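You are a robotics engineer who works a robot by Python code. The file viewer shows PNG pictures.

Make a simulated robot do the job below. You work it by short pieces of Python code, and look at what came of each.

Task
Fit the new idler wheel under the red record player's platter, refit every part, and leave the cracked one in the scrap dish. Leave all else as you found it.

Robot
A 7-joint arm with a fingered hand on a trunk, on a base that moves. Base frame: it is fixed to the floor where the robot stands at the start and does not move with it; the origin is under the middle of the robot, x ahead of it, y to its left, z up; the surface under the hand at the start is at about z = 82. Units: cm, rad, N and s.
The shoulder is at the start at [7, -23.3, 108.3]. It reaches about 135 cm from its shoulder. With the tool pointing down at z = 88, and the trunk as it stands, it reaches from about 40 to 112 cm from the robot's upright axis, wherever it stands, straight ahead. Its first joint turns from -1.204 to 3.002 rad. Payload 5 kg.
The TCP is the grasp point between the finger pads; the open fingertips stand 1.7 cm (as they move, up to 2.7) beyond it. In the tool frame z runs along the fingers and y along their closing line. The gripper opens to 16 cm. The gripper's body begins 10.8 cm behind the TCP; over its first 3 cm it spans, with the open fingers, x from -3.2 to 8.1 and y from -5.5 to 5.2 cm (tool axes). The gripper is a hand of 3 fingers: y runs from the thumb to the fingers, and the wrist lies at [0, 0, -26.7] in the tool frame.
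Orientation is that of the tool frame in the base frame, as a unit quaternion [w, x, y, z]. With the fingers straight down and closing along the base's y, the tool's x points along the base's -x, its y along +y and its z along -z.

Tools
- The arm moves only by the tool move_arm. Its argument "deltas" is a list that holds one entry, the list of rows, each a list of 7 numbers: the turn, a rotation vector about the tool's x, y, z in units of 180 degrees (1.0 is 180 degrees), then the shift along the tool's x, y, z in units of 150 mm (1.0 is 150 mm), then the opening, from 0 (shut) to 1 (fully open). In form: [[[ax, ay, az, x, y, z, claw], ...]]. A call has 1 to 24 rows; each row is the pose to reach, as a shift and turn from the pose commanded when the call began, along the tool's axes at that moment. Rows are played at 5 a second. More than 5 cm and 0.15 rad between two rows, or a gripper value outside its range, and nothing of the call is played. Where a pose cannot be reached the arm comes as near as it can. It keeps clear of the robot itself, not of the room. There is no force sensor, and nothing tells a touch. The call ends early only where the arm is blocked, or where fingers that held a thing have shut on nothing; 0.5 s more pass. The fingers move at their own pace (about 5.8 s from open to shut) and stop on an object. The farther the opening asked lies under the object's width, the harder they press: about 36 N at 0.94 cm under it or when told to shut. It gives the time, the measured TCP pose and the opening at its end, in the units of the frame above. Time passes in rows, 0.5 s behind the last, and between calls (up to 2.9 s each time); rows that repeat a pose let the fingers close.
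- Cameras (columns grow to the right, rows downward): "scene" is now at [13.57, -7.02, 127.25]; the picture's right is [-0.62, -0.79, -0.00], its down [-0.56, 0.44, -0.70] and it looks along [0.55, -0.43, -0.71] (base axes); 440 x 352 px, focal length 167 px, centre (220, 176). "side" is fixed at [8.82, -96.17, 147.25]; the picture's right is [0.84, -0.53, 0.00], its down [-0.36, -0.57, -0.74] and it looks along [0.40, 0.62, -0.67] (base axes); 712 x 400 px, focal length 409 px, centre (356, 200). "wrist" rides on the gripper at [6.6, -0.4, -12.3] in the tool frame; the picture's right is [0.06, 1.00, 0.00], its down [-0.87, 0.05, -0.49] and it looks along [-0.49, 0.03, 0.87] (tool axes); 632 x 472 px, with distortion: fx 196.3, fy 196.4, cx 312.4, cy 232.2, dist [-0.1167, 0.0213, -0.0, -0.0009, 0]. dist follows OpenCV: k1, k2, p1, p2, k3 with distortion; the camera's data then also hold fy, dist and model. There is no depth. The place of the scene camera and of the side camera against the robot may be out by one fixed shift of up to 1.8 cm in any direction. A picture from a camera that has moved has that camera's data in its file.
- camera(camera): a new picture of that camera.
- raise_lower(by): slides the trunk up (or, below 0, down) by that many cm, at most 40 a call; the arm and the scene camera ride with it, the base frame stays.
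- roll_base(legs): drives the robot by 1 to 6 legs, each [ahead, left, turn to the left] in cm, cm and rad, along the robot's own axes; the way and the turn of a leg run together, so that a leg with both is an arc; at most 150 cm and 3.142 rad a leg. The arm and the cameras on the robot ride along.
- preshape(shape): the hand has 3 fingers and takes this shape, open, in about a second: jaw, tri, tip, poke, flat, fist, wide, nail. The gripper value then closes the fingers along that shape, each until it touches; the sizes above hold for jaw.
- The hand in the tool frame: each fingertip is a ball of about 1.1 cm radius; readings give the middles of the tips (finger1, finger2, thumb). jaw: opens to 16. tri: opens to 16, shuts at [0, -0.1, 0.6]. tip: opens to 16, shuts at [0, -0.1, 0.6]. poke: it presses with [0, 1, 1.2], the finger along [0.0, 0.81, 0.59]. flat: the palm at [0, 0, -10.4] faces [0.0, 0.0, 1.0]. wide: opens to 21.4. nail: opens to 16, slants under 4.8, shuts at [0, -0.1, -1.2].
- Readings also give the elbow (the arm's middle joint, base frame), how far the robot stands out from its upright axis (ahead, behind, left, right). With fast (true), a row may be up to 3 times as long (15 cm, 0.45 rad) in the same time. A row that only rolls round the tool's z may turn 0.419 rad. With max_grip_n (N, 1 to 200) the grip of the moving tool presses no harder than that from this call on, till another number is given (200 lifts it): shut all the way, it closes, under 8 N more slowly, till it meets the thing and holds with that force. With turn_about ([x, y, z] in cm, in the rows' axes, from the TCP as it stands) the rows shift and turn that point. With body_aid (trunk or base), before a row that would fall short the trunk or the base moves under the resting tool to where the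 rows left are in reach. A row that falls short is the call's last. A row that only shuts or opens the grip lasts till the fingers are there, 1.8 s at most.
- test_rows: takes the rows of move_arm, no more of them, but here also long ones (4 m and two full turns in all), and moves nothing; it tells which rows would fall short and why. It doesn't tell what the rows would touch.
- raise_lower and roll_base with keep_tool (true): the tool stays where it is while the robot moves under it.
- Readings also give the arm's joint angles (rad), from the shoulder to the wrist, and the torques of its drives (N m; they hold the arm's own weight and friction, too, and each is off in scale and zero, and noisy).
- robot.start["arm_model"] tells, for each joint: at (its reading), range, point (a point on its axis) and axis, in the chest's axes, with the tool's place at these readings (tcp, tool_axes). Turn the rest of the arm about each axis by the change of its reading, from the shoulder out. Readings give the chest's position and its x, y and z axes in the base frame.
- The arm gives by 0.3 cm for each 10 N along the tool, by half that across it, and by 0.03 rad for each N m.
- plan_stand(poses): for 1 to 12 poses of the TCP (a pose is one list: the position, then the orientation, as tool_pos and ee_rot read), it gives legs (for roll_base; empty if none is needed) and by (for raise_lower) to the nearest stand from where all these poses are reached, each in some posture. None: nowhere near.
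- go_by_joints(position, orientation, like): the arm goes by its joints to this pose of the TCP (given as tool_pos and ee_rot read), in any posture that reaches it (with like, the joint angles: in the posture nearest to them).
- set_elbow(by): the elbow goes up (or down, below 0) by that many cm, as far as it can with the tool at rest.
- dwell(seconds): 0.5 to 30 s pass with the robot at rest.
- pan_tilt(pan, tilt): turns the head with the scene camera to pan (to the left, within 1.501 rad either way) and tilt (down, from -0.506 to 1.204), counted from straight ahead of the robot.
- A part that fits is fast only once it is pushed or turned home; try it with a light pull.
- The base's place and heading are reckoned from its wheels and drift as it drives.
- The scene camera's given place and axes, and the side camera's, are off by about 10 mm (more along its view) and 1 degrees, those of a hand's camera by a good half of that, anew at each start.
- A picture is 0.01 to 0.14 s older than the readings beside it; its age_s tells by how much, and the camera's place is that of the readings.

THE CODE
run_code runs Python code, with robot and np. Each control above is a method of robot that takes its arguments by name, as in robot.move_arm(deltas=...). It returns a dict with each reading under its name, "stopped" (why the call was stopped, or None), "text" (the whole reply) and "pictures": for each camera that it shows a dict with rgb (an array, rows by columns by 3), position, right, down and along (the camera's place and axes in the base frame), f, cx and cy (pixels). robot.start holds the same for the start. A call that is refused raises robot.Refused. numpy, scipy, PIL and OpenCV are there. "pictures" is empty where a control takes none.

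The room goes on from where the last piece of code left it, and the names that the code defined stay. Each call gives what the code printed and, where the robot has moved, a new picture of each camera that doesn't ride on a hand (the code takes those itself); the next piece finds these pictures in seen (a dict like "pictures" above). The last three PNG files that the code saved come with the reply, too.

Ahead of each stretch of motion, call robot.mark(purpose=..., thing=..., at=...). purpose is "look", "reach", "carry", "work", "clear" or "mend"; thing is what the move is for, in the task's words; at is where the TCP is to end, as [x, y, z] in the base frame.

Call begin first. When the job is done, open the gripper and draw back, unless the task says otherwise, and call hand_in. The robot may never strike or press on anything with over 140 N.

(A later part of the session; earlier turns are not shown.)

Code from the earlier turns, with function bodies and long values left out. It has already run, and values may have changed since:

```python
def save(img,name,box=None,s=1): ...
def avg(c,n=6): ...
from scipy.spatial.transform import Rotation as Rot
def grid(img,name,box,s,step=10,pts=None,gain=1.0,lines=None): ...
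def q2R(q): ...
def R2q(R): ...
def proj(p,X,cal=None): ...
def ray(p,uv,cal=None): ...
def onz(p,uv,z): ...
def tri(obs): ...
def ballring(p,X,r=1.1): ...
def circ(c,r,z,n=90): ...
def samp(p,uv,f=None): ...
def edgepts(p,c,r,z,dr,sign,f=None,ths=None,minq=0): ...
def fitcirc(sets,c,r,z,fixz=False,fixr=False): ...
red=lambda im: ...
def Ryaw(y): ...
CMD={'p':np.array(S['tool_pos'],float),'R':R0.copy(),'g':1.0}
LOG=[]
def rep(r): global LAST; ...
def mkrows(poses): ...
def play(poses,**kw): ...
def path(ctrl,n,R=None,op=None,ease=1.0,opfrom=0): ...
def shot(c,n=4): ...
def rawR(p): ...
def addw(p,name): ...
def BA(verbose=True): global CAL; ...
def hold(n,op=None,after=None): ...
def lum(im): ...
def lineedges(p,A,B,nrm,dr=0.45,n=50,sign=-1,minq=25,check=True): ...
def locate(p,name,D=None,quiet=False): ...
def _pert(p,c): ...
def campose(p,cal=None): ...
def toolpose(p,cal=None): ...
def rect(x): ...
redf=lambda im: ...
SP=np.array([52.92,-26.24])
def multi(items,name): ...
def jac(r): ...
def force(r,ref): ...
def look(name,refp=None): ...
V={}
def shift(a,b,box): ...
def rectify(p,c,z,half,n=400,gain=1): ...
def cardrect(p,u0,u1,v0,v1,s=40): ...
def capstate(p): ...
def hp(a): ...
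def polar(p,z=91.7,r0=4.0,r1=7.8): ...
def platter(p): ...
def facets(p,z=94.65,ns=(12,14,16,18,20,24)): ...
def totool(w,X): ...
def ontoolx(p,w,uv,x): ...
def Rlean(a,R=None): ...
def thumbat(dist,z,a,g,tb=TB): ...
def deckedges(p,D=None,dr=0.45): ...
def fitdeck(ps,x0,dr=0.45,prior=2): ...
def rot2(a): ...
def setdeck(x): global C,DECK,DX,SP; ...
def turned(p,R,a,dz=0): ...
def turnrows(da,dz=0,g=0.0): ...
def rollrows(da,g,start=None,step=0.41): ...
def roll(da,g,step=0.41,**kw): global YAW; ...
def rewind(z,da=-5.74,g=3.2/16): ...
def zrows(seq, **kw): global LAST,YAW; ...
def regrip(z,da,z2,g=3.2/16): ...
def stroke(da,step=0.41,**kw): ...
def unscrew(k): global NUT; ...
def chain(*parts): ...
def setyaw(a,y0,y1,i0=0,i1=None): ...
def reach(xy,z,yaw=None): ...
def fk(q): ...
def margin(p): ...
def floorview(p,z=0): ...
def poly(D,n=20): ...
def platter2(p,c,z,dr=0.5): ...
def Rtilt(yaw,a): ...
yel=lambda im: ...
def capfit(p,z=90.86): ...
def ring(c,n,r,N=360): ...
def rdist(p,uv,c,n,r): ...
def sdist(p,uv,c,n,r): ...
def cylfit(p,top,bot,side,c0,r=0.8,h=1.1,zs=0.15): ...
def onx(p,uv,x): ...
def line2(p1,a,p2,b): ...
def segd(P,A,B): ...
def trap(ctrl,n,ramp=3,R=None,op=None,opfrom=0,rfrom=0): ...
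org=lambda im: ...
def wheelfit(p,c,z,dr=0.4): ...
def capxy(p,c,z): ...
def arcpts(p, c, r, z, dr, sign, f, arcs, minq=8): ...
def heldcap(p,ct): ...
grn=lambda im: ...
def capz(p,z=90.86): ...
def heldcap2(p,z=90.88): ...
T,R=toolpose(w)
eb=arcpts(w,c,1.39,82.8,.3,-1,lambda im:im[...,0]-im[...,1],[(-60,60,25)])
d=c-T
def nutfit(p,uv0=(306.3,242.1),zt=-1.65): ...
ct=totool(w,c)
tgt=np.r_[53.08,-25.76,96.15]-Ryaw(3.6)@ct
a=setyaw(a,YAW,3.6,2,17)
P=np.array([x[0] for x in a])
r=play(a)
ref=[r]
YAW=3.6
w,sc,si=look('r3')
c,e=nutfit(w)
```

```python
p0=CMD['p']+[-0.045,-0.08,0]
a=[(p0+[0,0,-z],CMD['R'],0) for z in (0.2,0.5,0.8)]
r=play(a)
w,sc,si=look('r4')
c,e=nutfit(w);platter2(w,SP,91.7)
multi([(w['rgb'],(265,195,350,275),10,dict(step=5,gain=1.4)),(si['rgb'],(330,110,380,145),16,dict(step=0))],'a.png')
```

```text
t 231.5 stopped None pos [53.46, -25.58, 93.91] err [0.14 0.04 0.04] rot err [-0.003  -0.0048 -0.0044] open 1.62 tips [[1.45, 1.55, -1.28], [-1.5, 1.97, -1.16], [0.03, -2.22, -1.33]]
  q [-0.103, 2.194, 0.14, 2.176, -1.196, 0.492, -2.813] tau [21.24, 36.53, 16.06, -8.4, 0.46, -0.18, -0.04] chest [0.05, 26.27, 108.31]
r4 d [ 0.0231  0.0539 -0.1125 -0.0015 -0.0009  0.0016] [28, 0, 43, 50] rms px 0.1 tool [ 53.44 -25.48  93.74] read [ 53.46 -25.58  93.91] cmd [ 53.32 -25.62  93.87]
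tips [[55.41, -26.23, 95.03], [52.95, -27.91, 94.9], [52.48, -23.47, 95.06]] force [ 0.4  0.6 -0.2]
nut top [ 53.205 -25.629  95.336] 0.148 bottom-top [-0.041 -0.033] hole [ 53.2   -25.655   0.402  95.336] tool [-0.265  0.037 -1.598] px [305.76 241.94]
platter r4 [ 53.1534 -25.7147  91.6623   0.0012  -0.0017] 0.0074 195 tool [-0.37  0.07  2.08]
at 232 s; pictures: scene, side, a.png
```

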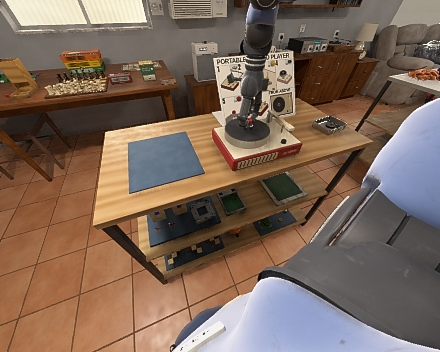

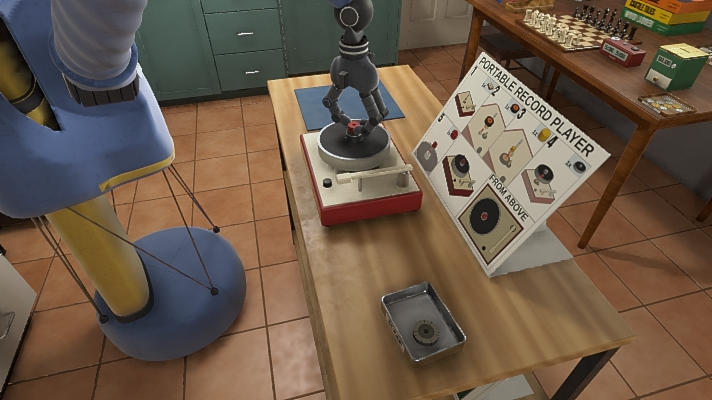

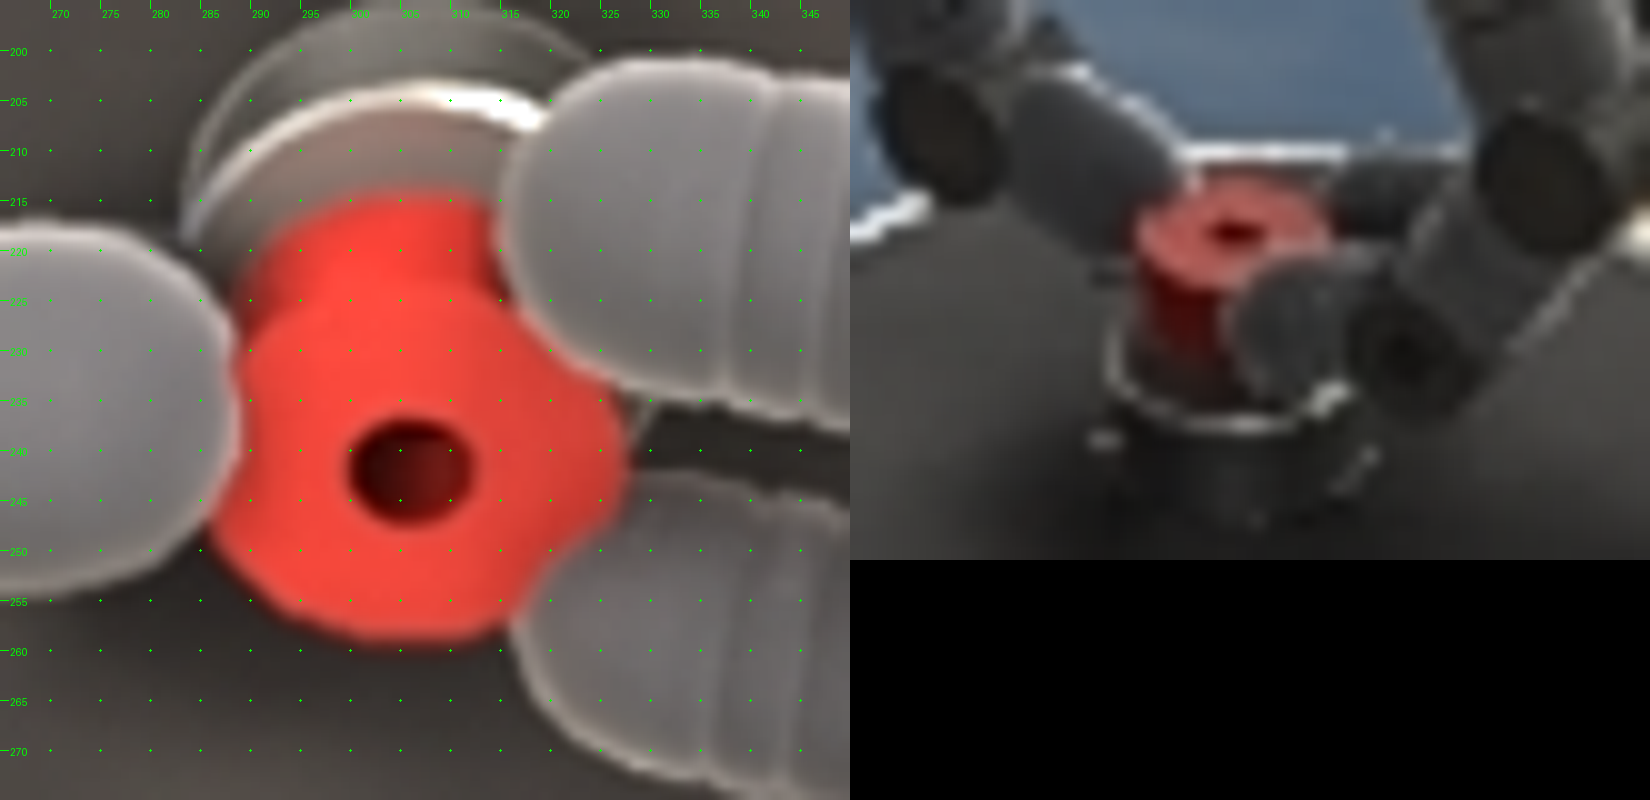

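```python
ref=[ref[0],r]
p0=CMD['p']+[-0.02,-0.04,0]
a=[(p0+[0,0,-z],CMD['R'],0) for z in (0.25,0.5)]
r=play(a)
w,sc,si=look('r5')
c,e=nutfit(w);platter2(w,SP,91.7)
multi([(w['rgb'],(265,195,350,275),10,dict(step=5,gain=1.4)),(si['rgb'],(330,110,380,145),16,dict(step=0))],'a.png')
for p,r_ in LOG:
    if 78<r_['time']<115: print(r_['time'],p.round(2),r_['tool_pos'],r_['opening'],r_['joint angles'][6],r_['joint torques'][6])
```

```text
t 232.1 stopped None pos [53.31, -25.59, 93.43] err [0.01 0.07 0.06] rot err [-0.003  -0.0048 -0.0044] open 1.63 tips [[1.45, 1.55, -1.28], [-1.5, 1.97, -1.16], [0.03, -2.22, -1.33]]
  q [-0.105, 2.192, 0.138, 2.178, -1.194, 0.487, -2.813] tau [18.59, 35.04, 15.23, -6.67, 0.39, 0.18, -0.06] chest [0.05, 26.26, 108.32]
r5 d [ 0.1214  0.1029 -0.0152 -0.0016 -0.0007 -0.0002] [27, 0, 43, 50] rms px 0.11 tool [ 53.4  -25.54  93.44] read [ 53.31 -25.59  93.43] cmd [ 53.3  -25.66  93.37]
tips [[55.38, -26.29, 94.74], [52.91, -27.96, 94.6], [52.45, -23.53, 94.76]] force [-0.8  1.2 -4.1]
nut top [ 53.197 -25.669  95.106] 0.111 bottom-top [-0.039 -0.044] hole [ 53.194 -25.683   0.399  95.106] tool [-0.235  0.037 -1.669] px [305.75 242.15]
platter r5 [ 53.1441 -25.716   91.6701   0.0005  -0.001 ] 0.0085 200 tool [-0.32  0.04  1.77]
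81.1 [ 52.91 -25.64  93.24] [53.03, -25.69, 93.04] 1.25 -2.876 0.1
82.1 [ 53.08 -25.7   93.15] [53.06, -25.77, 93.08] 2.91 -2.88 -0.05
85.7 [ 53.08 -25.7   93.15] [53.17, -25.78, 92.99] 3.3 2.854 0.0
87.8 [ 53.08 -25.7   93.42] [53.16, -25.76, 93.02] 1.31 2.848 0.08
89.8 [ 53.08 -25.7   93.42] [53.23, -25.58, 93.11] 1.12 -0.019 0.01
91.9 [ 53.08 -25.7   93.42] [53.19, -25.62, 93.16] 1.12 -2.885 -0.14
92.8 [ 53.08 -25.7   93.25] [53.12, -25.76, 93.23] 3.89 -2.883 -0.03
96.6 [ 53.08 -25.7   93.25] [52.98, -25.64, 93.16] 3.23 2.855 0.02
98.3 [ 53.08 -25.7   93.62] [53.06, -25.77, 93.21] 1.41 2.848 0.03
100.3 [ 53.08 -25.7   93.62] [53.19, -25.53, 93.36] 1.37 -0.019 0.07
102.3 [ 53.08 -25.7   93.62] [53.04, -25.78, 93.31] 1.37 -2.887 0.12
108.3 [ 53.08 -25.7   93.76] [53.08, -25.8, 93.32] 1.15 2.85 0.08
111.9 [ 53.08 -25.7   93.76] [53.13, -25.82, 93.77] 1.18 -2.892 0.03
113.2 [ 53.08 -25.7   97.3 ] [53.08, -25.59, 97.21] 1.18 -2.487 0.03
at 232 s; pictures: scene, side, a.png
```

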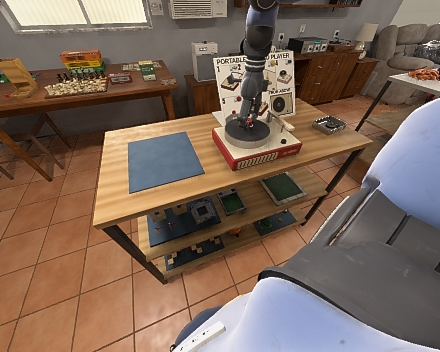

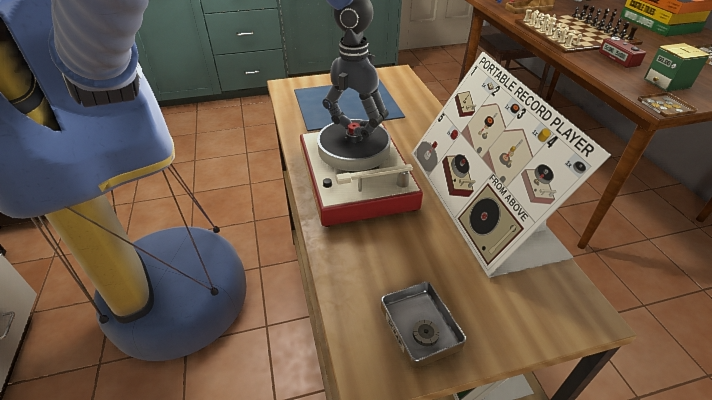

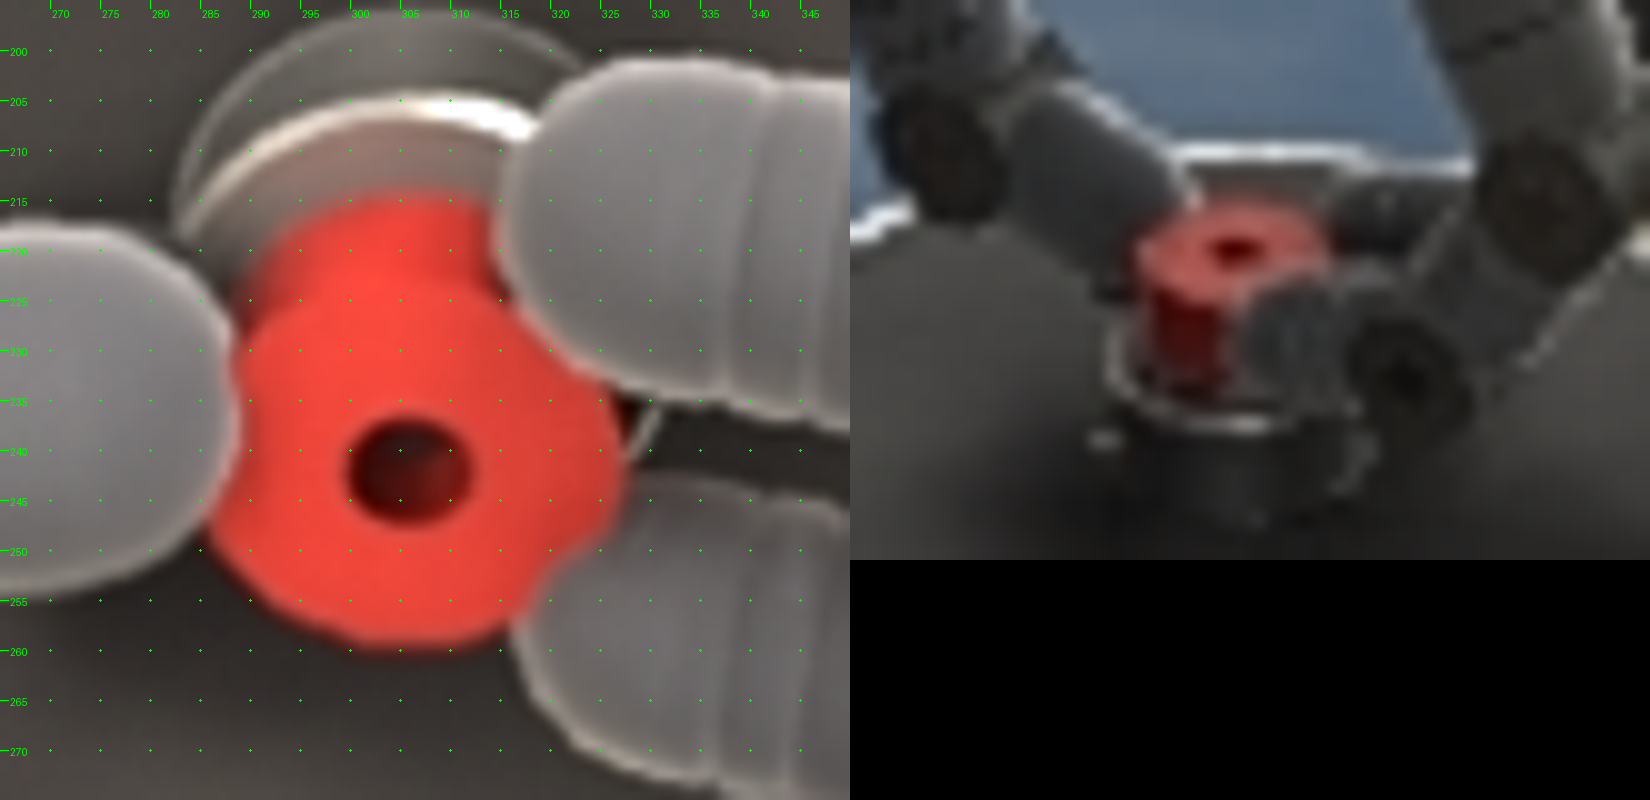

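```python
robot.mark(purpose="work",thing="red nut",at=[53.065,-25.81,93.05])
AX=np.array([53.065,-25.81])
def stroke_about(da,pt,dz=0,step=0.41,**kw):
    global YAW
    n=int(np.ceil(abs(da)/step));pt=np.array(pt,float)
    rows=([[0,0,0,0,0,float(-dz/15),0.0]] if dz else [])+[[0,0,float(-da*i/n/np.pi),0,0,float(-dz/15),0.0] for i in range(1,n+1)]
    r=robot.move_arm(deltas=[rows],turn_about=[float(v) for v in pt],**kw)
    c=CMD['p']+CMD['R']@pt+[0,0,dz];CMD['R']=Rot.from_rotvec([0,0,da]).as_matrix()@CMD['R'];CMD['p']=c-CMD['R']@pt;YAW+=da;rep(r)
    return r
pt=CMD['R'].T@np.r_[AX-CMD['p'][:2],0];print(pt)
try:
    r=stroke_about(-5.72,pt,dz=-0.08)
    w,sc,si=look('r6')
    c,e=nutfit(w);platter2(w,SP,91.7)
    multi([(w['rgb'],(265,195,350,275),10,dict(step=5,gain=1.4)),(si['rgb'],(330,110,380,145),16,dict(step=0))],'a.png')
except robot.Refused as ex: print('refused',ex)
```

```text
[-0.27361624  0.03193646  0.        ]
t 235.9 stopped None pos [53.29, -25.59, 93.19] err [ 0.11 -0.03 -0.1 ] rot err [-0.0062 -0.0012 -0.0022] open 1.67 tips [[1.45, 1.55, -1.28], [-1.5, 1.97, -1.16], [0.02, -2.3, -1.33]]
  q [-0.136, 2.112, 0.232, 2.175, -1.304, 0.463, 2.892] tau [19.74, 36.04, 14.75, -7.36, -0.34, -0.44, -0.04] chest [0.04, 26.28, 108.26]
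r6 d [ 0.0944  0.1422 -0.0398  0.001  -0.0007  0.0016] [38, 0, 17, 50] rms px 0.19 tool [ 53.29 -25.47  93.25] read [ 53.29 -25.59  93.19] cmd [ 53.18 -25.56  93.29]
tips [[55.36, -25.04, 94.54], [54.18, -27.78, 94.42], [51.33, -24.25, 94.57]] force [-0.9 -1.9 -3.1]
nut top [ 53.145 -25.694  94.919] 0.154 bottom-top [-0.015 -0.036] hole [ 53.143 -25.698   0.404  94.919] tool [-0.266 -0.    -1.664] px [305.14 242.48]
platter r6 [ 53.1368 -25.7143  91.6789   0.0017  -0.0051] 0.0071 204 tool [-0.29 -0.01  1.58]
at 236 s; pictures: scene, side, a.png
```

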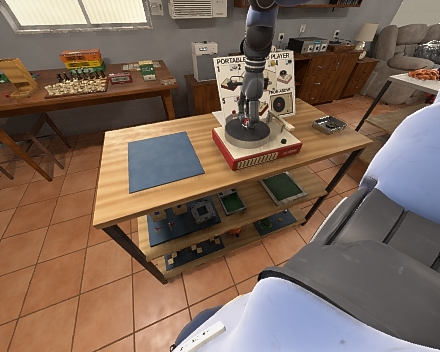

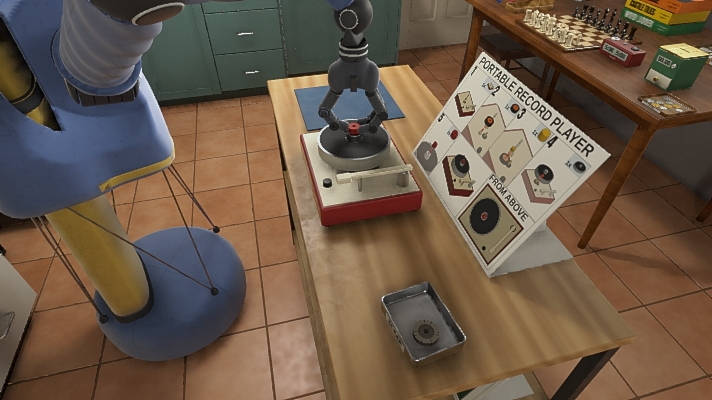

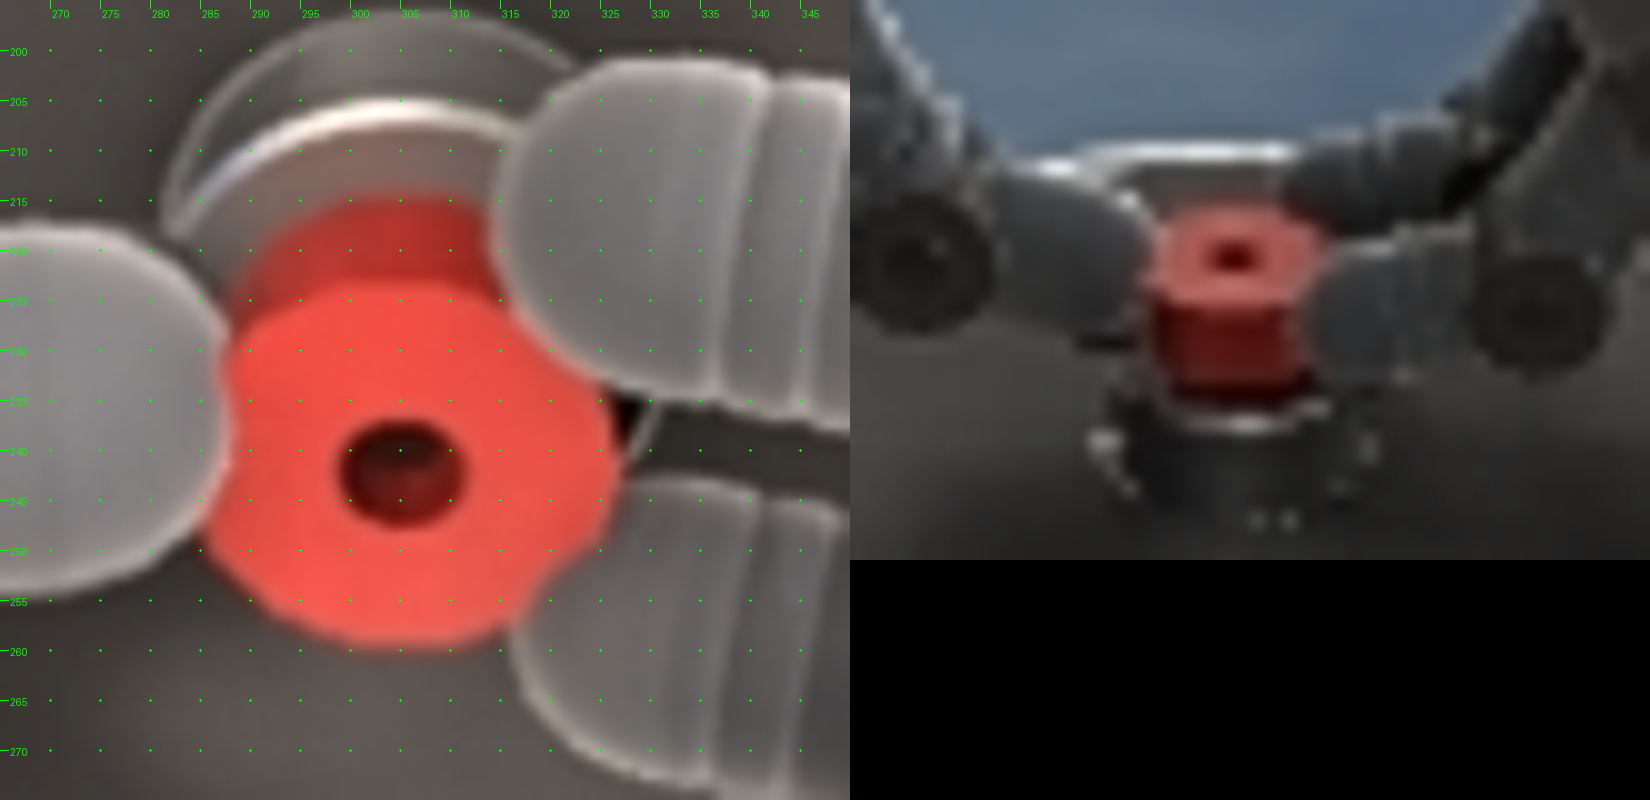

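```python
r=regrip(93.35,5.72,93.27);rep(r)
w,sc,si=look('r7');c,e=nutfit(w,(305.5,239))
r=stroke(-5.72);rep(r)
w,sc,si=look('r8')
c,e=nutfit(w,(305.5,239));platter2(w,SP,91.7)
multi([(V['r7'][0]['rgb'],(265,195,350,275),7,dict(step=5,gain=1.4)),(w['rgb'],(265,195,350,275),7,dict(step=5,gain=1.4)),(si['rgb'],(335,110,375,145),16,dict(step=0))],'a.png')
```

```text
t 242.0 stopped None pos [53.14, -25.73, 93.24] err [ 0.08  0.08 -0.03] rot err [ 0.      0.     -0.0005] open 1.45 tips [[1.46, 1.57, -1.11], [-1.51, 1.61, -1.26], [0.02, -2.3, -1.33]]
  q [-0.087, 2.423, -0.087, 2.192, -0.866, 0.546, -2.772] tau [20.32, 31.1, 12.38, -8.12, 0.05, -0.24, 0.1] chest [0.11, 26.27, 108.28]
r7 d [ 0.0816  0.2046 -0.0312 -0.0001 -0.0013  0.0016] [29, 0, 44, 50] rms px 0.1 tool [ 53.2  -25.72  93.23] read [ 53.14 -25.73  93.24] cmd [ 53.06 -25.81  93.27]
tips [[55.2, -26.47, 94.34], [52.56, -27.83, 94.48], [52.19, -23.65, 94.55]] force [-0.2 -1.3 -6.4]
nut top [ 53.254 -25.632  95.081] 0.235 bottom-top [-0.056 -0.074] hole [ 53.242 -25.654   0.394  95.081] tool [ 0.094 -0.048 -1.855] px [304.54 239.23]
t 245.6 stopped None pos [53.12, -25.88, 93.17] err [ 0.05 -0.07 -0.1 ] rot err [-0.0035 -0.002  -0.0039] open 1.45 tips [[1.48, 1.56, -1.14], [-1.51, 1.61, -1.26], [0.02, -2.3, -1.33]]
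  q [-0.126, 2.117, 0.211, 2.175, -1.29, 0.463, 2.892] tau [21.29, 39.96, 17.79, -8.55, -0.16, -1.15, 0.02] chest [0.14, 26.25, 108.24]
r8 d [-0.0448  0.0673 -0.0641 -0.0012 -0.      0.0006] [38, 0, 17, 50] rms px 0.18 tool [ 53.17 -25.7   93.1 ] read [ 53.12 -25.88  93.17] cmd [ 53.06 -25.81  93.27]
tips [[55.27, -25.26, 94.25], [53.75, -27.83, 94.37], [51.22, -24.48, 94.43]] force [ 1.  -3.1  2.5]
nut top [ 53.155 -25.696  94.812] 0.136 bottom-top [-0.008 -0.047] hole [ 53.158 -25.689   0.392  94.812] tool [-0.003 -0.014 -1.708] px [305.1  239.35]
platter r8 [ 53.1477 -25.7253  91.6758   0.0037  -0.0073] 0.0086 202 tool [-0.03 -0.01  1.43]
at 246 s; pictures: scene, side, a.png
```

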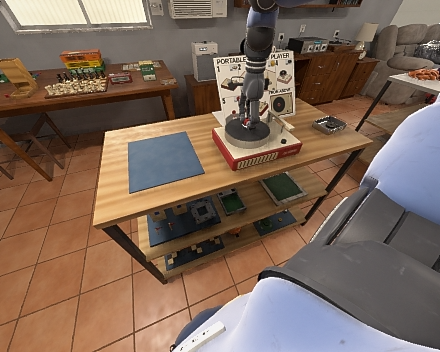

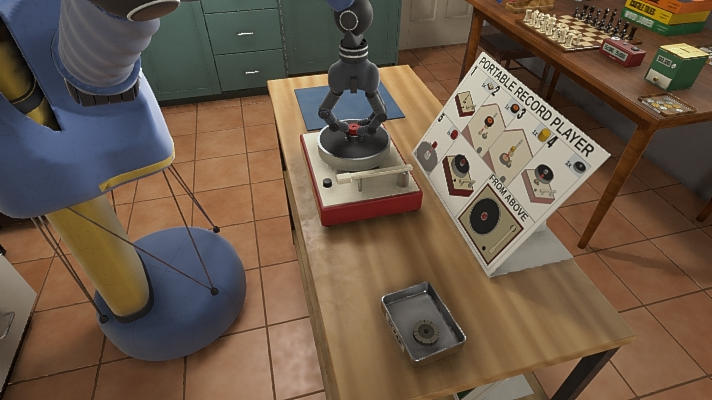

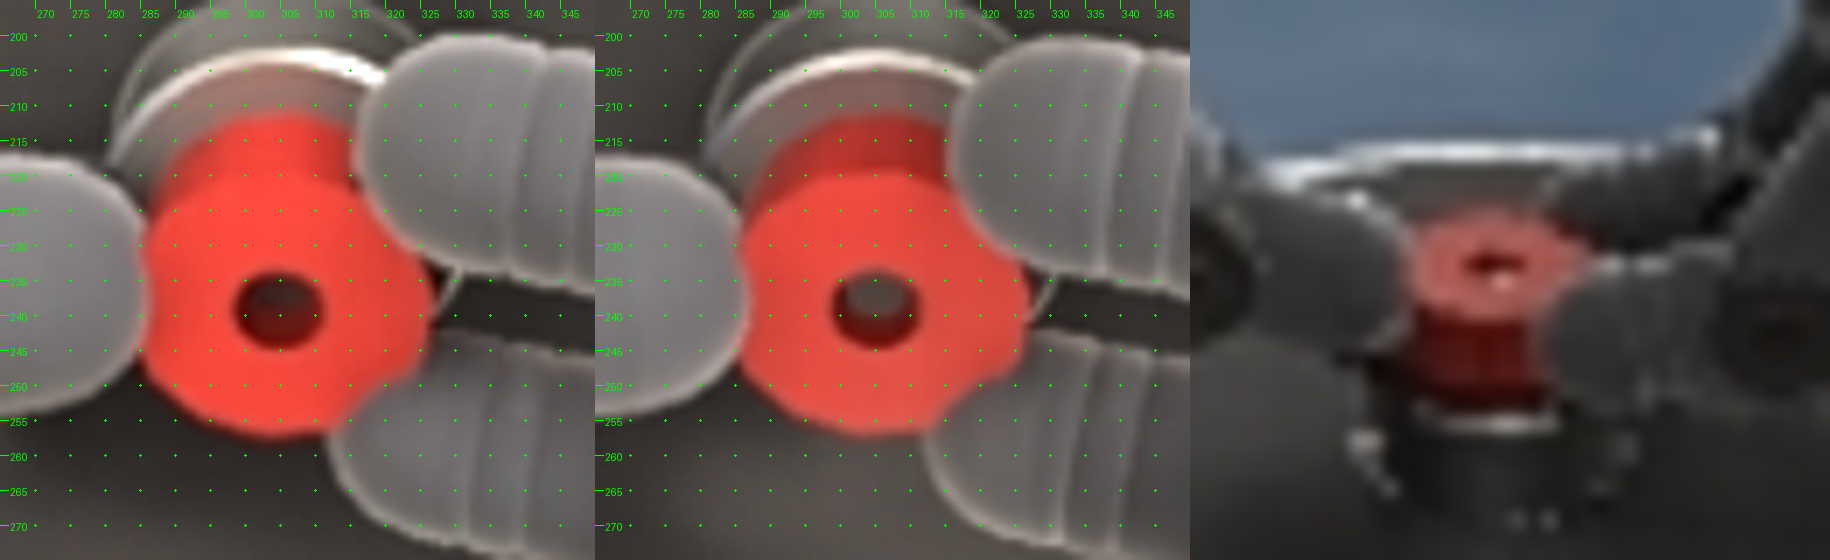

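```python
print([(k,v[0]['tcp'].tolist(),float(v[0]['tips'][2][1])) for k,v in V.items() if isinstance(v,tuple) and 'tcp' in v[0] and abs(v[0]['tcp'][2]-93.2)<0.7 and abs(v[0]['tcp'][1]+25.7)<0.3])
```

```text
[('w39', [53.09, -25.9, 92.92], -2.02), ('w40', [53.04, -25.82, 92.78], -2.02), ('w41_0', [53.05, -25.82, 92.79], -2.02), ('w41_1', [53.08, -25.8, 92.79], -2.02), ('w41_2', [53.27, -25.69, 92.95], -2.02), ('w42', [53.21, -25.78, 92.97], -2.02), ('w43', [53.03, -25.69, 93.04], -2.02), ('w44', [53.16, -25.76, 93.02], -2.2), ('w45', [53.23, -25.58, 93.11], -2.2), ('w46', [53.19, -25.62, 93.16], -2.2), ('w47_0', [53.19, -25.53, 93.36], -2.1), ('w47_1', [53.04, -25.78, 93.31], -2.1), ('h3', [53.08, -25.75, 93.0], -2.58), ('r5', [53.31, -25.59, 93.43], -2.22), ('r6', [53.29, -25.59, 93.19], -2.3), ('r7', [53.14, -25.73, 93.24], -2.3), ('r8', [53.12, -25.88, 93.17], -2.3)]
at 246 s; pictures: none, as the robot has not moved
```

```python
AX=np.array([53.05,-25.79])
r=zrows([(0,np.r_[AX,93.24],3.2/16)]*2+[(5.72*i/14,np.r_[AX,93.24],3.2/16) for i in range(1,15)]+[(5.72,np.r_[AX,93.24],0.0)]*2,max_grip_n=18);rep(r)
r=stroke(-4.1);rep(r)
w,sc,si=look('r9')
c,e=nutfit(w,(305.5,239))
multi([(V[n][0]['rgb'],(293,227,317,251),12,dict(step=0,gain=1.6)) for n in ('w40','w43','w46','w47_1','r8','r9')],'a.png')
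```

```text
t 252.3 stopped None pos [53.09, -25.89, 93.14] err [ 0.04 -0.1  -0.1 ] rot err [-0.0039 -0.0009 -0.0024] open 1.28 tips [[1.49, 1.58, -1.17], [-1.54, 1.47, -1.17], [0.0, -2.19, -1.45]]
  q [-0.093, 2.468, -0.124, 2.197, -0.801, 0.552, -2.754] tau [22.95, 30.8, 12.34, -9.42, 0.26, -0.17, -0.07] chest [0.14, 26.26, 108.29]
t 254.9 stopped None pos [53.1, -25.8, 93.1] err [ 0.05 -0.01 -0.14] rot err [-0.0058  0.0015 -0.0094] open 1.18 tips [[1.47, 1.44, -1.19], [-1.54, 1.47, -1.17], [-0.05, -2.19, -1.34]]
  q [-0.099, 2.215, 0.103, 2.182, -1.161, 0.49, 1.295] tau [22.61, 35.93, 16.08, -7.54, -0.85, 0.02, 0.0] chest [0.23, 26.3, 108.31]
r9 d [0.1254 0.1634 0.0679 0.0035 0.0004 0.0018] [50, 14, 17, 27] rms px 0.48 tool [ 53.08 -25.77  93.1 ] read [ 53.1 -25.8  93.1] cmd [ 53.05 -25.79  93.24]
tips [[52.5, -23.79, 94.28], [55.14, -25.23, 94.26], [52.06, -27.7, 94.44]] force [-3.1 -1.6  1.8]
nut top [ 53.104 -25.768  94.744] 0.124 bottom-top [0.08  0.019] hole [ 53.103 -25.759   0.401  94.744] tool [-0.019  0.004 -1.649] px [305.4  239.09]
at 255 s; pictures: scene, side, a.png
```

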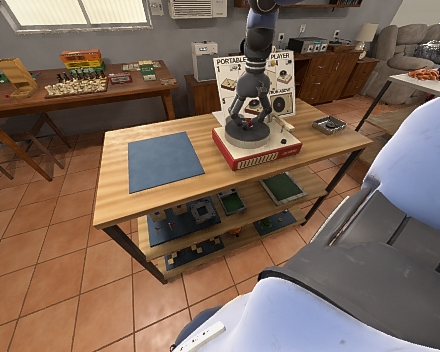

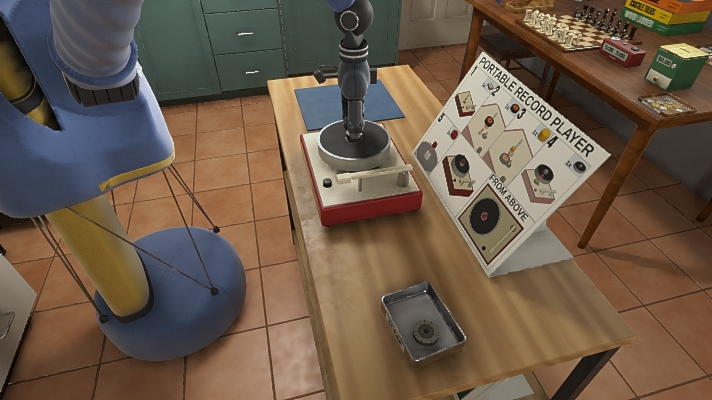

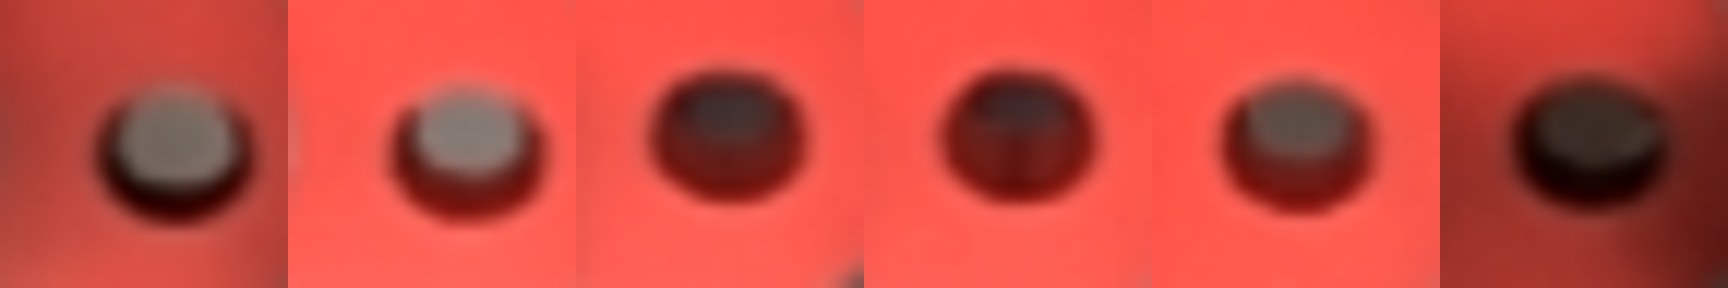

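```python
for i in range(2):
    r=stroke(-0.8);rep(r)
    if r['joint torques'][6]>0.2: break
w,sc,si=look('r10')
c,e=nutfit(w,(305.5,239))
for p,r_ in LOG:
    if 69<r_['time']<82: print(r_['time'],p.round(2),r_['opening'],r_['joint angles'][6],r_['joint torques'][6])
multi([(V[n][0]['rgb'],(280,212,332,264),8,dict(step=0,gain=1.4)) for n in ('w40','r8','r9','r10')],'a.png')
```

```text
t 256.4 stopped None pos [53.11, -25.8, 93.11] err [ 0.06 -0.01 -0.13] rot err [-0.0016  0.0012 -0.0026] open 1.15 tips [[1.44, 1.46, -1.13], [-1.52, 1.4, -1.24], [-0.05, -2.19, -1.34]]
  q [-0.108, 2.175, 0.145, 2.178, -1.213, 0.482, 2.079] tau [24.64, 37.87, 19.39, -10.17, 0.06, -0.92, 0.03] chest [0.21, 26.26, 108.31]
t 257.1 stopped None pos [53.11, -25.8, 93.12] err [ 0.06 -0.01 -0.12] rot err [-0.0035 -0.002  -0.0016] open 1.14 tips [[1.46, 1.48, -1.17], [-1.48, 1.42, -1.05], [-0.05, -2.19, -1.34]]
  q [-0.119, 2.14, 0.185, 2.176, -1.26, 0.471, 2.873] tau [25.87, 40.19, 20.73, -11.04, 0.42, -0.99, 0.04] chest [0.22, 26.25, 108.31]
r10 d [-0.0307 -0.0183 -0.0896  0.0005 -0.0004  0.0022] [37, 0, 17, 50] rms px 0.18 tool [ 53.16 -25.71  93.06] read [ 53.11 -25.8   93.12] cmd [ 53.05 -25.79  93.24]
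tips [[55.18, -25.2, 94.23], [53.64, -27.71, 94.11], [51.25, -24.65, 94.41]] force [ 2.  -1.5 10. ]
nut top [ 53.161 -25.682  94.714] 0.137 bottom-top [ 0.005 -0.05 ] hole [ 53.173 -25.662   0.387  94.714] tool [ 0.026 -0.02  -1.65 ] px [305.06 238.47]
69.3 [ 53.05 -26.    93.2 ] 2.83 1.433 0.12
71.9 [ 53.02 -25.8   92.96] 1.44 1.435 0.02
72.7 [ 53.05 -25.8   92.96] 1.38 1.223 -0.27
73.6 [ 53.06 -25.8   92.96] 1.37 1.073 -0.14
74.5 [ 53.1  -25.78  92.96] 1.33 0.768 0.0
75.5 [ 53.12 -25.75  92.96] 1.33 0.419 0.04
77.2 [ 53.14 -25.65  93.21] 1.3 -0.386 0.06
81.1 [ 52.91 -25.64  93.24] 1.25 -2.876 0.1
at 257 s; pictures: scene, side, a.png
```

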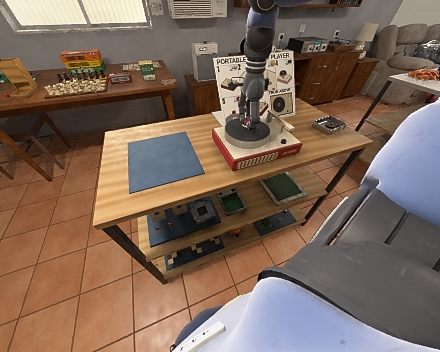

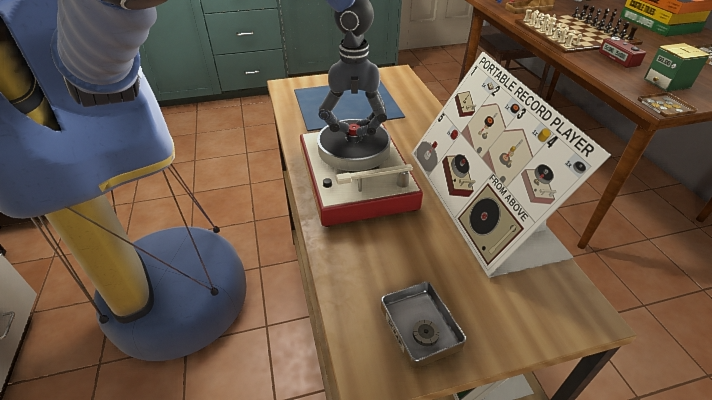

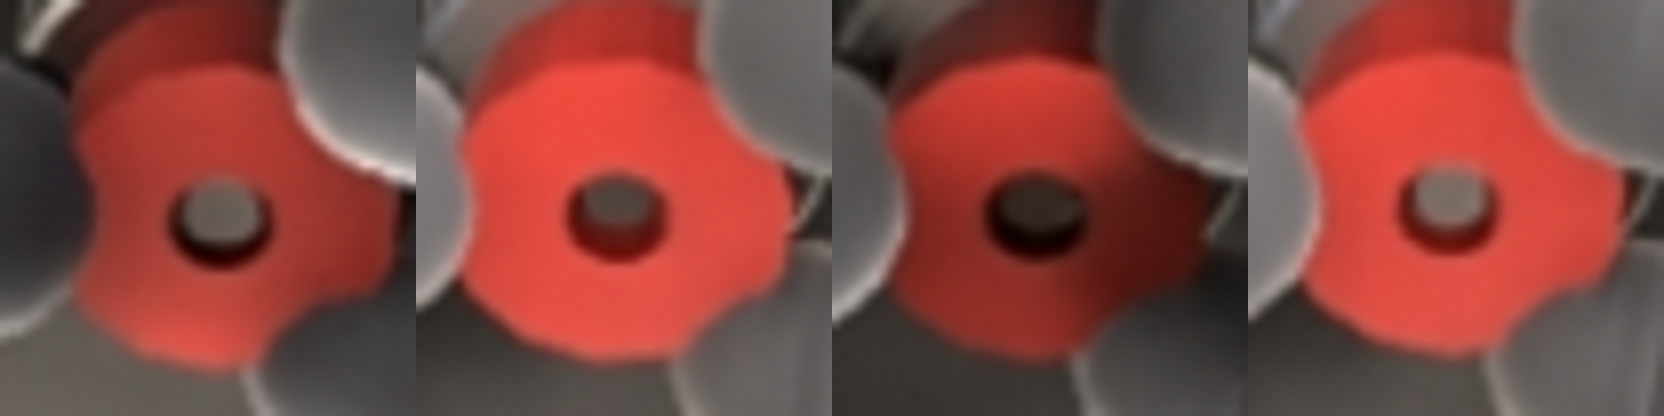

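```python
z=93.07
r=zrows([(0,np.r_[AX,93.16],3.2/16)]*2+[(3.69*i/9,np.r_[AX,93.16],3.2/16) for i in range(1,10)]+[(3.69,np.r_[AX,z],3.2/16)]+[(3.69,np.r_[AX,z],0.0)]*2,max_grip_n=30);rep(r)
ref=[r];tot=0
for i in range(8):
    r=stroke(-0.4);tot+=0.4
    e=Rot.from_matrix(q2R(r['ee_rot'])@CMD['R'].T).as_rotvec()
    print(round(tot,2),r['tool_pos'],r['opening'],'q7',r['joint angles'][6],'tau7',r['joint torques'][6],'rz',e[2].round(4),force(r,ref))
    if r['joint torques'][6]>0.13 or r['stopped']: break
w,sc,si=look('r11')
c,e=nutfit(w,(305.5,239))
multi([(V[n][0]['rgb'],(280,212,332,264),10,dict(step=0,gain=1.4)) for n in ('w39','r10','r11')],'a.png')
```

```text
t 263.0 stopped None pos [53.07, -25.7, 93.07] err [0.02 0.09 0.  ] rot err [-0.0028 -0.      0.0034] open 1.6 tips [[1.54, 1.67, -1.17], [-1.5, 1.6, -1.23], [0.01, -2.25, -1.39]]
  q [-0.087, 2.332, -0.009, 2.189, -0.995, 0.524, -0.782] tau [22.08, 34.46, 15.52, -9.8, 0.16, -0.79, 0.03] chest [0.18, 26.32, 108.31]
0.4 [53.08, -25.7, 93.07] 1.56 q7 -0.384 tau7 0.08 rz -0.0018 [ 0.4 -0.2 -0.5]
0.8 [53.09, -25.71, 93.06] 1.52 q7 0.009 tau7 -0.02 rz -0.006 [-1.1 -1.3  0.8]
1.2 [53.11, -25.71, 93.06] 1.52 q7 0.41 tau7 -0.03 rz -0.0078 [ 0.1 -0.6  1.5]
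1.6 [53.09, -25.72, 93.05] 1.52 q7 0.796 tau7 0.29 rz 0.004 [-0.5 -0.4  1.9]
r11 d [-0.0384  0.0921 -0.0082  0.0009  0.0003  0.0008] [36, 0, 3, 22] rms px 0.07 tool [ 53.09 -25.72  93.11] read [ 53.09 -25.72  93.05] cmd [ 53.05 -25.79  93.07]
tips [[51.56, -24.04, 94.28], [54.6, -24.12, 94.34], [53.07, -27.97, 94.51]] force [-0.5 -0.4  1.9]
nut top [ 53.077 -25.73   94.691] 0.127 bottom-top [ 0.051 -0.04 ] hole [ 53.061 -25.742   0.389  94.691] tool [ 0.013 -0.014 -1.58 ] px [305.19 238.07]
at 266 s; pictures: scene, side, a.png
```

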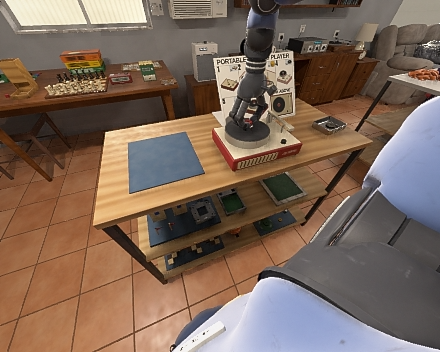

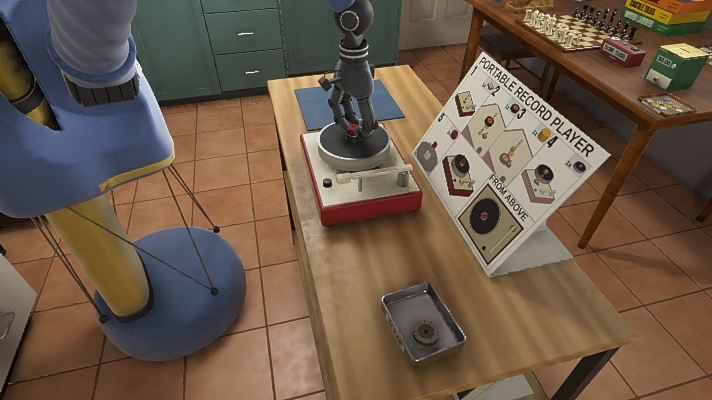

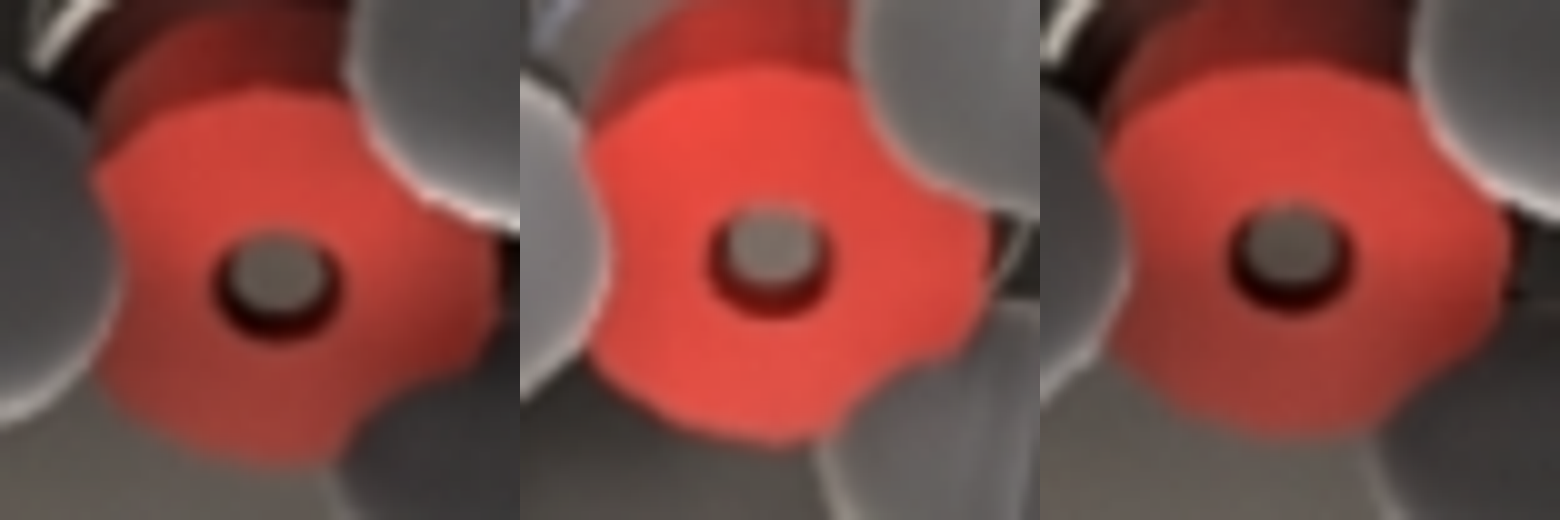

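```python
r=stroke(-0.16)
e=Rot.from_matrix(q2R(r['ee_rot'])@CMD['R'].T).as_rotvec()
print(r['tool_pos'],r['opening'],r['fingertips'],'q7',r['joint angles'][6],'tau7',r['joint torques'][6],'rz',e[2].round(4),force(r,ref))
w,sc,si=look('r12')
c,e=nutfit(w,(305.5,239));platter2(w,SP,91.7)
for n in ('w39','w40','w41_0','r11','r12'):
    try: print(n,facets(V[n][0]))
    except Exception as ex: print(n,ex)
multi([(V[n][0]['rgb'],(280,212,332,264),10,dict(step=0,gain=1.4)) for n in ('w39','r11','r12')],'a.png')
```

```text
[53.09, -25.71, 93.04] 1.52 [[1.54, 1.67, -1.17], [-1.5, 1.6, -1.23], [0.01, -2.25, -1.39]] q7 0.949 tau7 0.07 rz 0.0099 [1.5 1.3 3. ]
r12 d [0.0408 0.0749 0.0335 0.0017 0.0012 0.0033] [44, 31, 4, 20] rms px 0.26 tool [ 53.1  -25.69  93.1 ] read [ 53.09 -25.71  93.04] cmd [ 53.05 -25.79  93.07]
tips [[51.84, -23.81, 94.27], [54.83, -24.36, 94.34], [52.73, -27.92, 94.48]] force [1.5 1.3 3. ]
nut top [ 53.084 -25.714  94.679] 0.104 bottom-top [ 0.052 -0.054] hole [ 53.072 -25.704   0.389  94.679] tool [ 0.005 -0.015 -1.579] px [305.17 238.18]
platter r12 [ 53.0653 -25.7364  91.6968  -0.0009   0.0003] 0.0062 193 tool [ 0.03 -0.05  1.4 ]
w39 214 [(12, 0.003, 8.5), (14, 0.0105, 6.9), (16, 0.0034, 7.1), (18, 0.0019, -2.8), (20, 0.004, -5.0), (24, 0.0061, -3.5)]
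w39 None
w40 204 [(12, 0.0032, 0.0), (14, 0.0175, -12.7), (16, 0.0105, -8.2), (18, 0.0015, 2.7), (20, 0.0064, 5.0), (24, 0.0049, 6.9)]
w40 None
w41_0 164 [(12, 0.0074, 3.6), (14, 0.017, -2.6), (16, 0.0092, 1.1), (18, 0.0038, -2.3), (20, 0.0014, -2.7), (24, 0.0066, -0.3)]
w41_0 None
r11 259 [(12, 0.004, -9.6), (14, 0.011, -4.4), (16, 0.005, 5.4), (18, 0.0042, -1.5), (20, 0.0022, -6.2), (24, 0.0053, -5.5)]
r11 None
r12 250 [(12, 0.0061, -14.8), (14, 0.0128, 12.5), (16, 0.0073, -4.0), (18, 0.0039, 9.2), (20, 0.0039, -5.4), (24, 0.0061, 0.3)]
r12 None
at 267 s; pictures: scene, side, a.png
```

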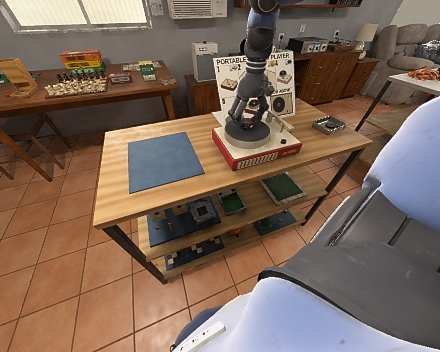

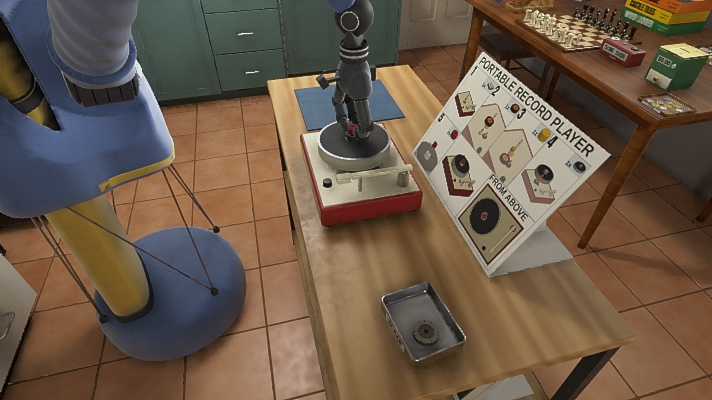

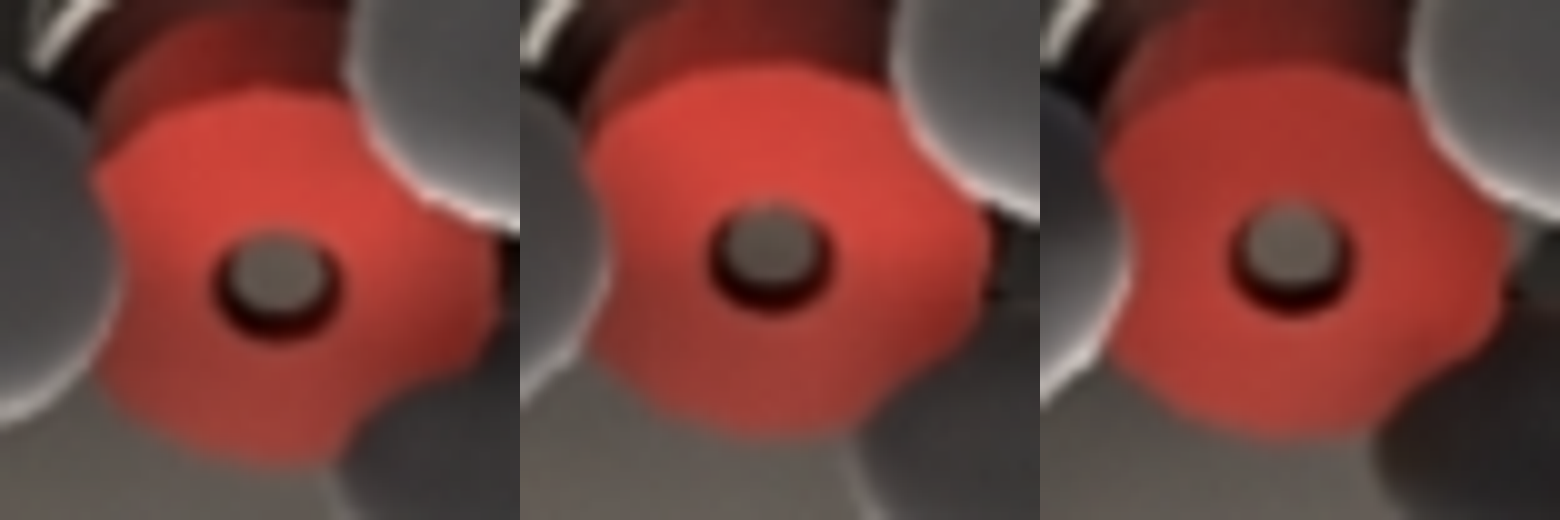

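```python
rc=robot.camera(camera='wrist');print(list(rc.keys()))
if 'joint torques' in rc:
    print([robot.camera(camera='wrist')['joint torques'][6] for _ in range(12)])
print(np.std([r_['joint torques'][6] for p,r_ in LOG if 124<r_['time']<262]),np.mean([r_['joint torques'][6] for p,r_ in LOG if 124<r_['time']<262]))
```

```text
['stopped', 'text', 'taken', 'pictures']
0.06138045742443777 0.000294117647058824
at 267 s; pictures: none, as the robot has not moved
```

```python
r=stroke(-0.17)
e=Rot.from_matrix(q2R(r['ee_rot'])@CMD['R'].T).as_rotvec()
print(r['tool_pos'],r['opening'],r['fingertips'],'q7',r['joint angles'][6],'tau7',r['joint torques'][6],'rz',e[2].round(4),force(r,ref))
w,sc,si=look('r13')
c,e=nutfit(w,(305.5,239));platter2(w,SP,91.7)
for n in ('w39','r11','r12','r13'): facets(V[n][0],ns=(14,))
multi([(V[n][0]['rgb'],(280,212,332,264),10,dict(step=0,gain=1.4)) for n in ('w39','r12','r13')],'a.png')
```

```text
[53.01, -25.71, 93.0] 1.53 [[1.45, 1.46, -1.19], [-1.48, 1.76, -1.24], [0.01, -2.25, -1.39]] q7 1.112 tau7 0.15 rz 0.0166 [4.  0.6 2. ]
r13 d [ 0.0656 -0.0167  0.0606  0.0072  0.0012  0.0017] [50, 25, 9, 23] rms px 0.33 tool [ 52.94 -25.79  93.15] read [ 53.01 -25.71  93.  ] cmd [ 53.05 -25.79  93.07]
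tips [[52.03, -23.96, 94.36], [54.9, -24.61, 94.41], [52.21, -27.94, 94.51]] force [4.  0.6 2. ]
nut top [ 53.086 -25.864  94.708] 0.088 bottom-top [ 0.056 -0.07 ] hole [ 53.075 -25.858   0.399  94.708] tool [-0.161 -0.004 -1.562] px [305.23 240.26]
platter r13 [ 53.0487 -25.8468  91.7487  -0.003   -0.0057] 0.0065 193 tool [-0.12 -0.04  1.4 ]
w39 214 [(14, 0.0105, 6.9)]
r11 259 [(14, 0.011, -4.4)]
r12 250 [(14, 0.0128, 12.5)]
r13 246 [(14, 0.0084, 11.1)]
at 267 s; pictures: scene, side, a.png
```

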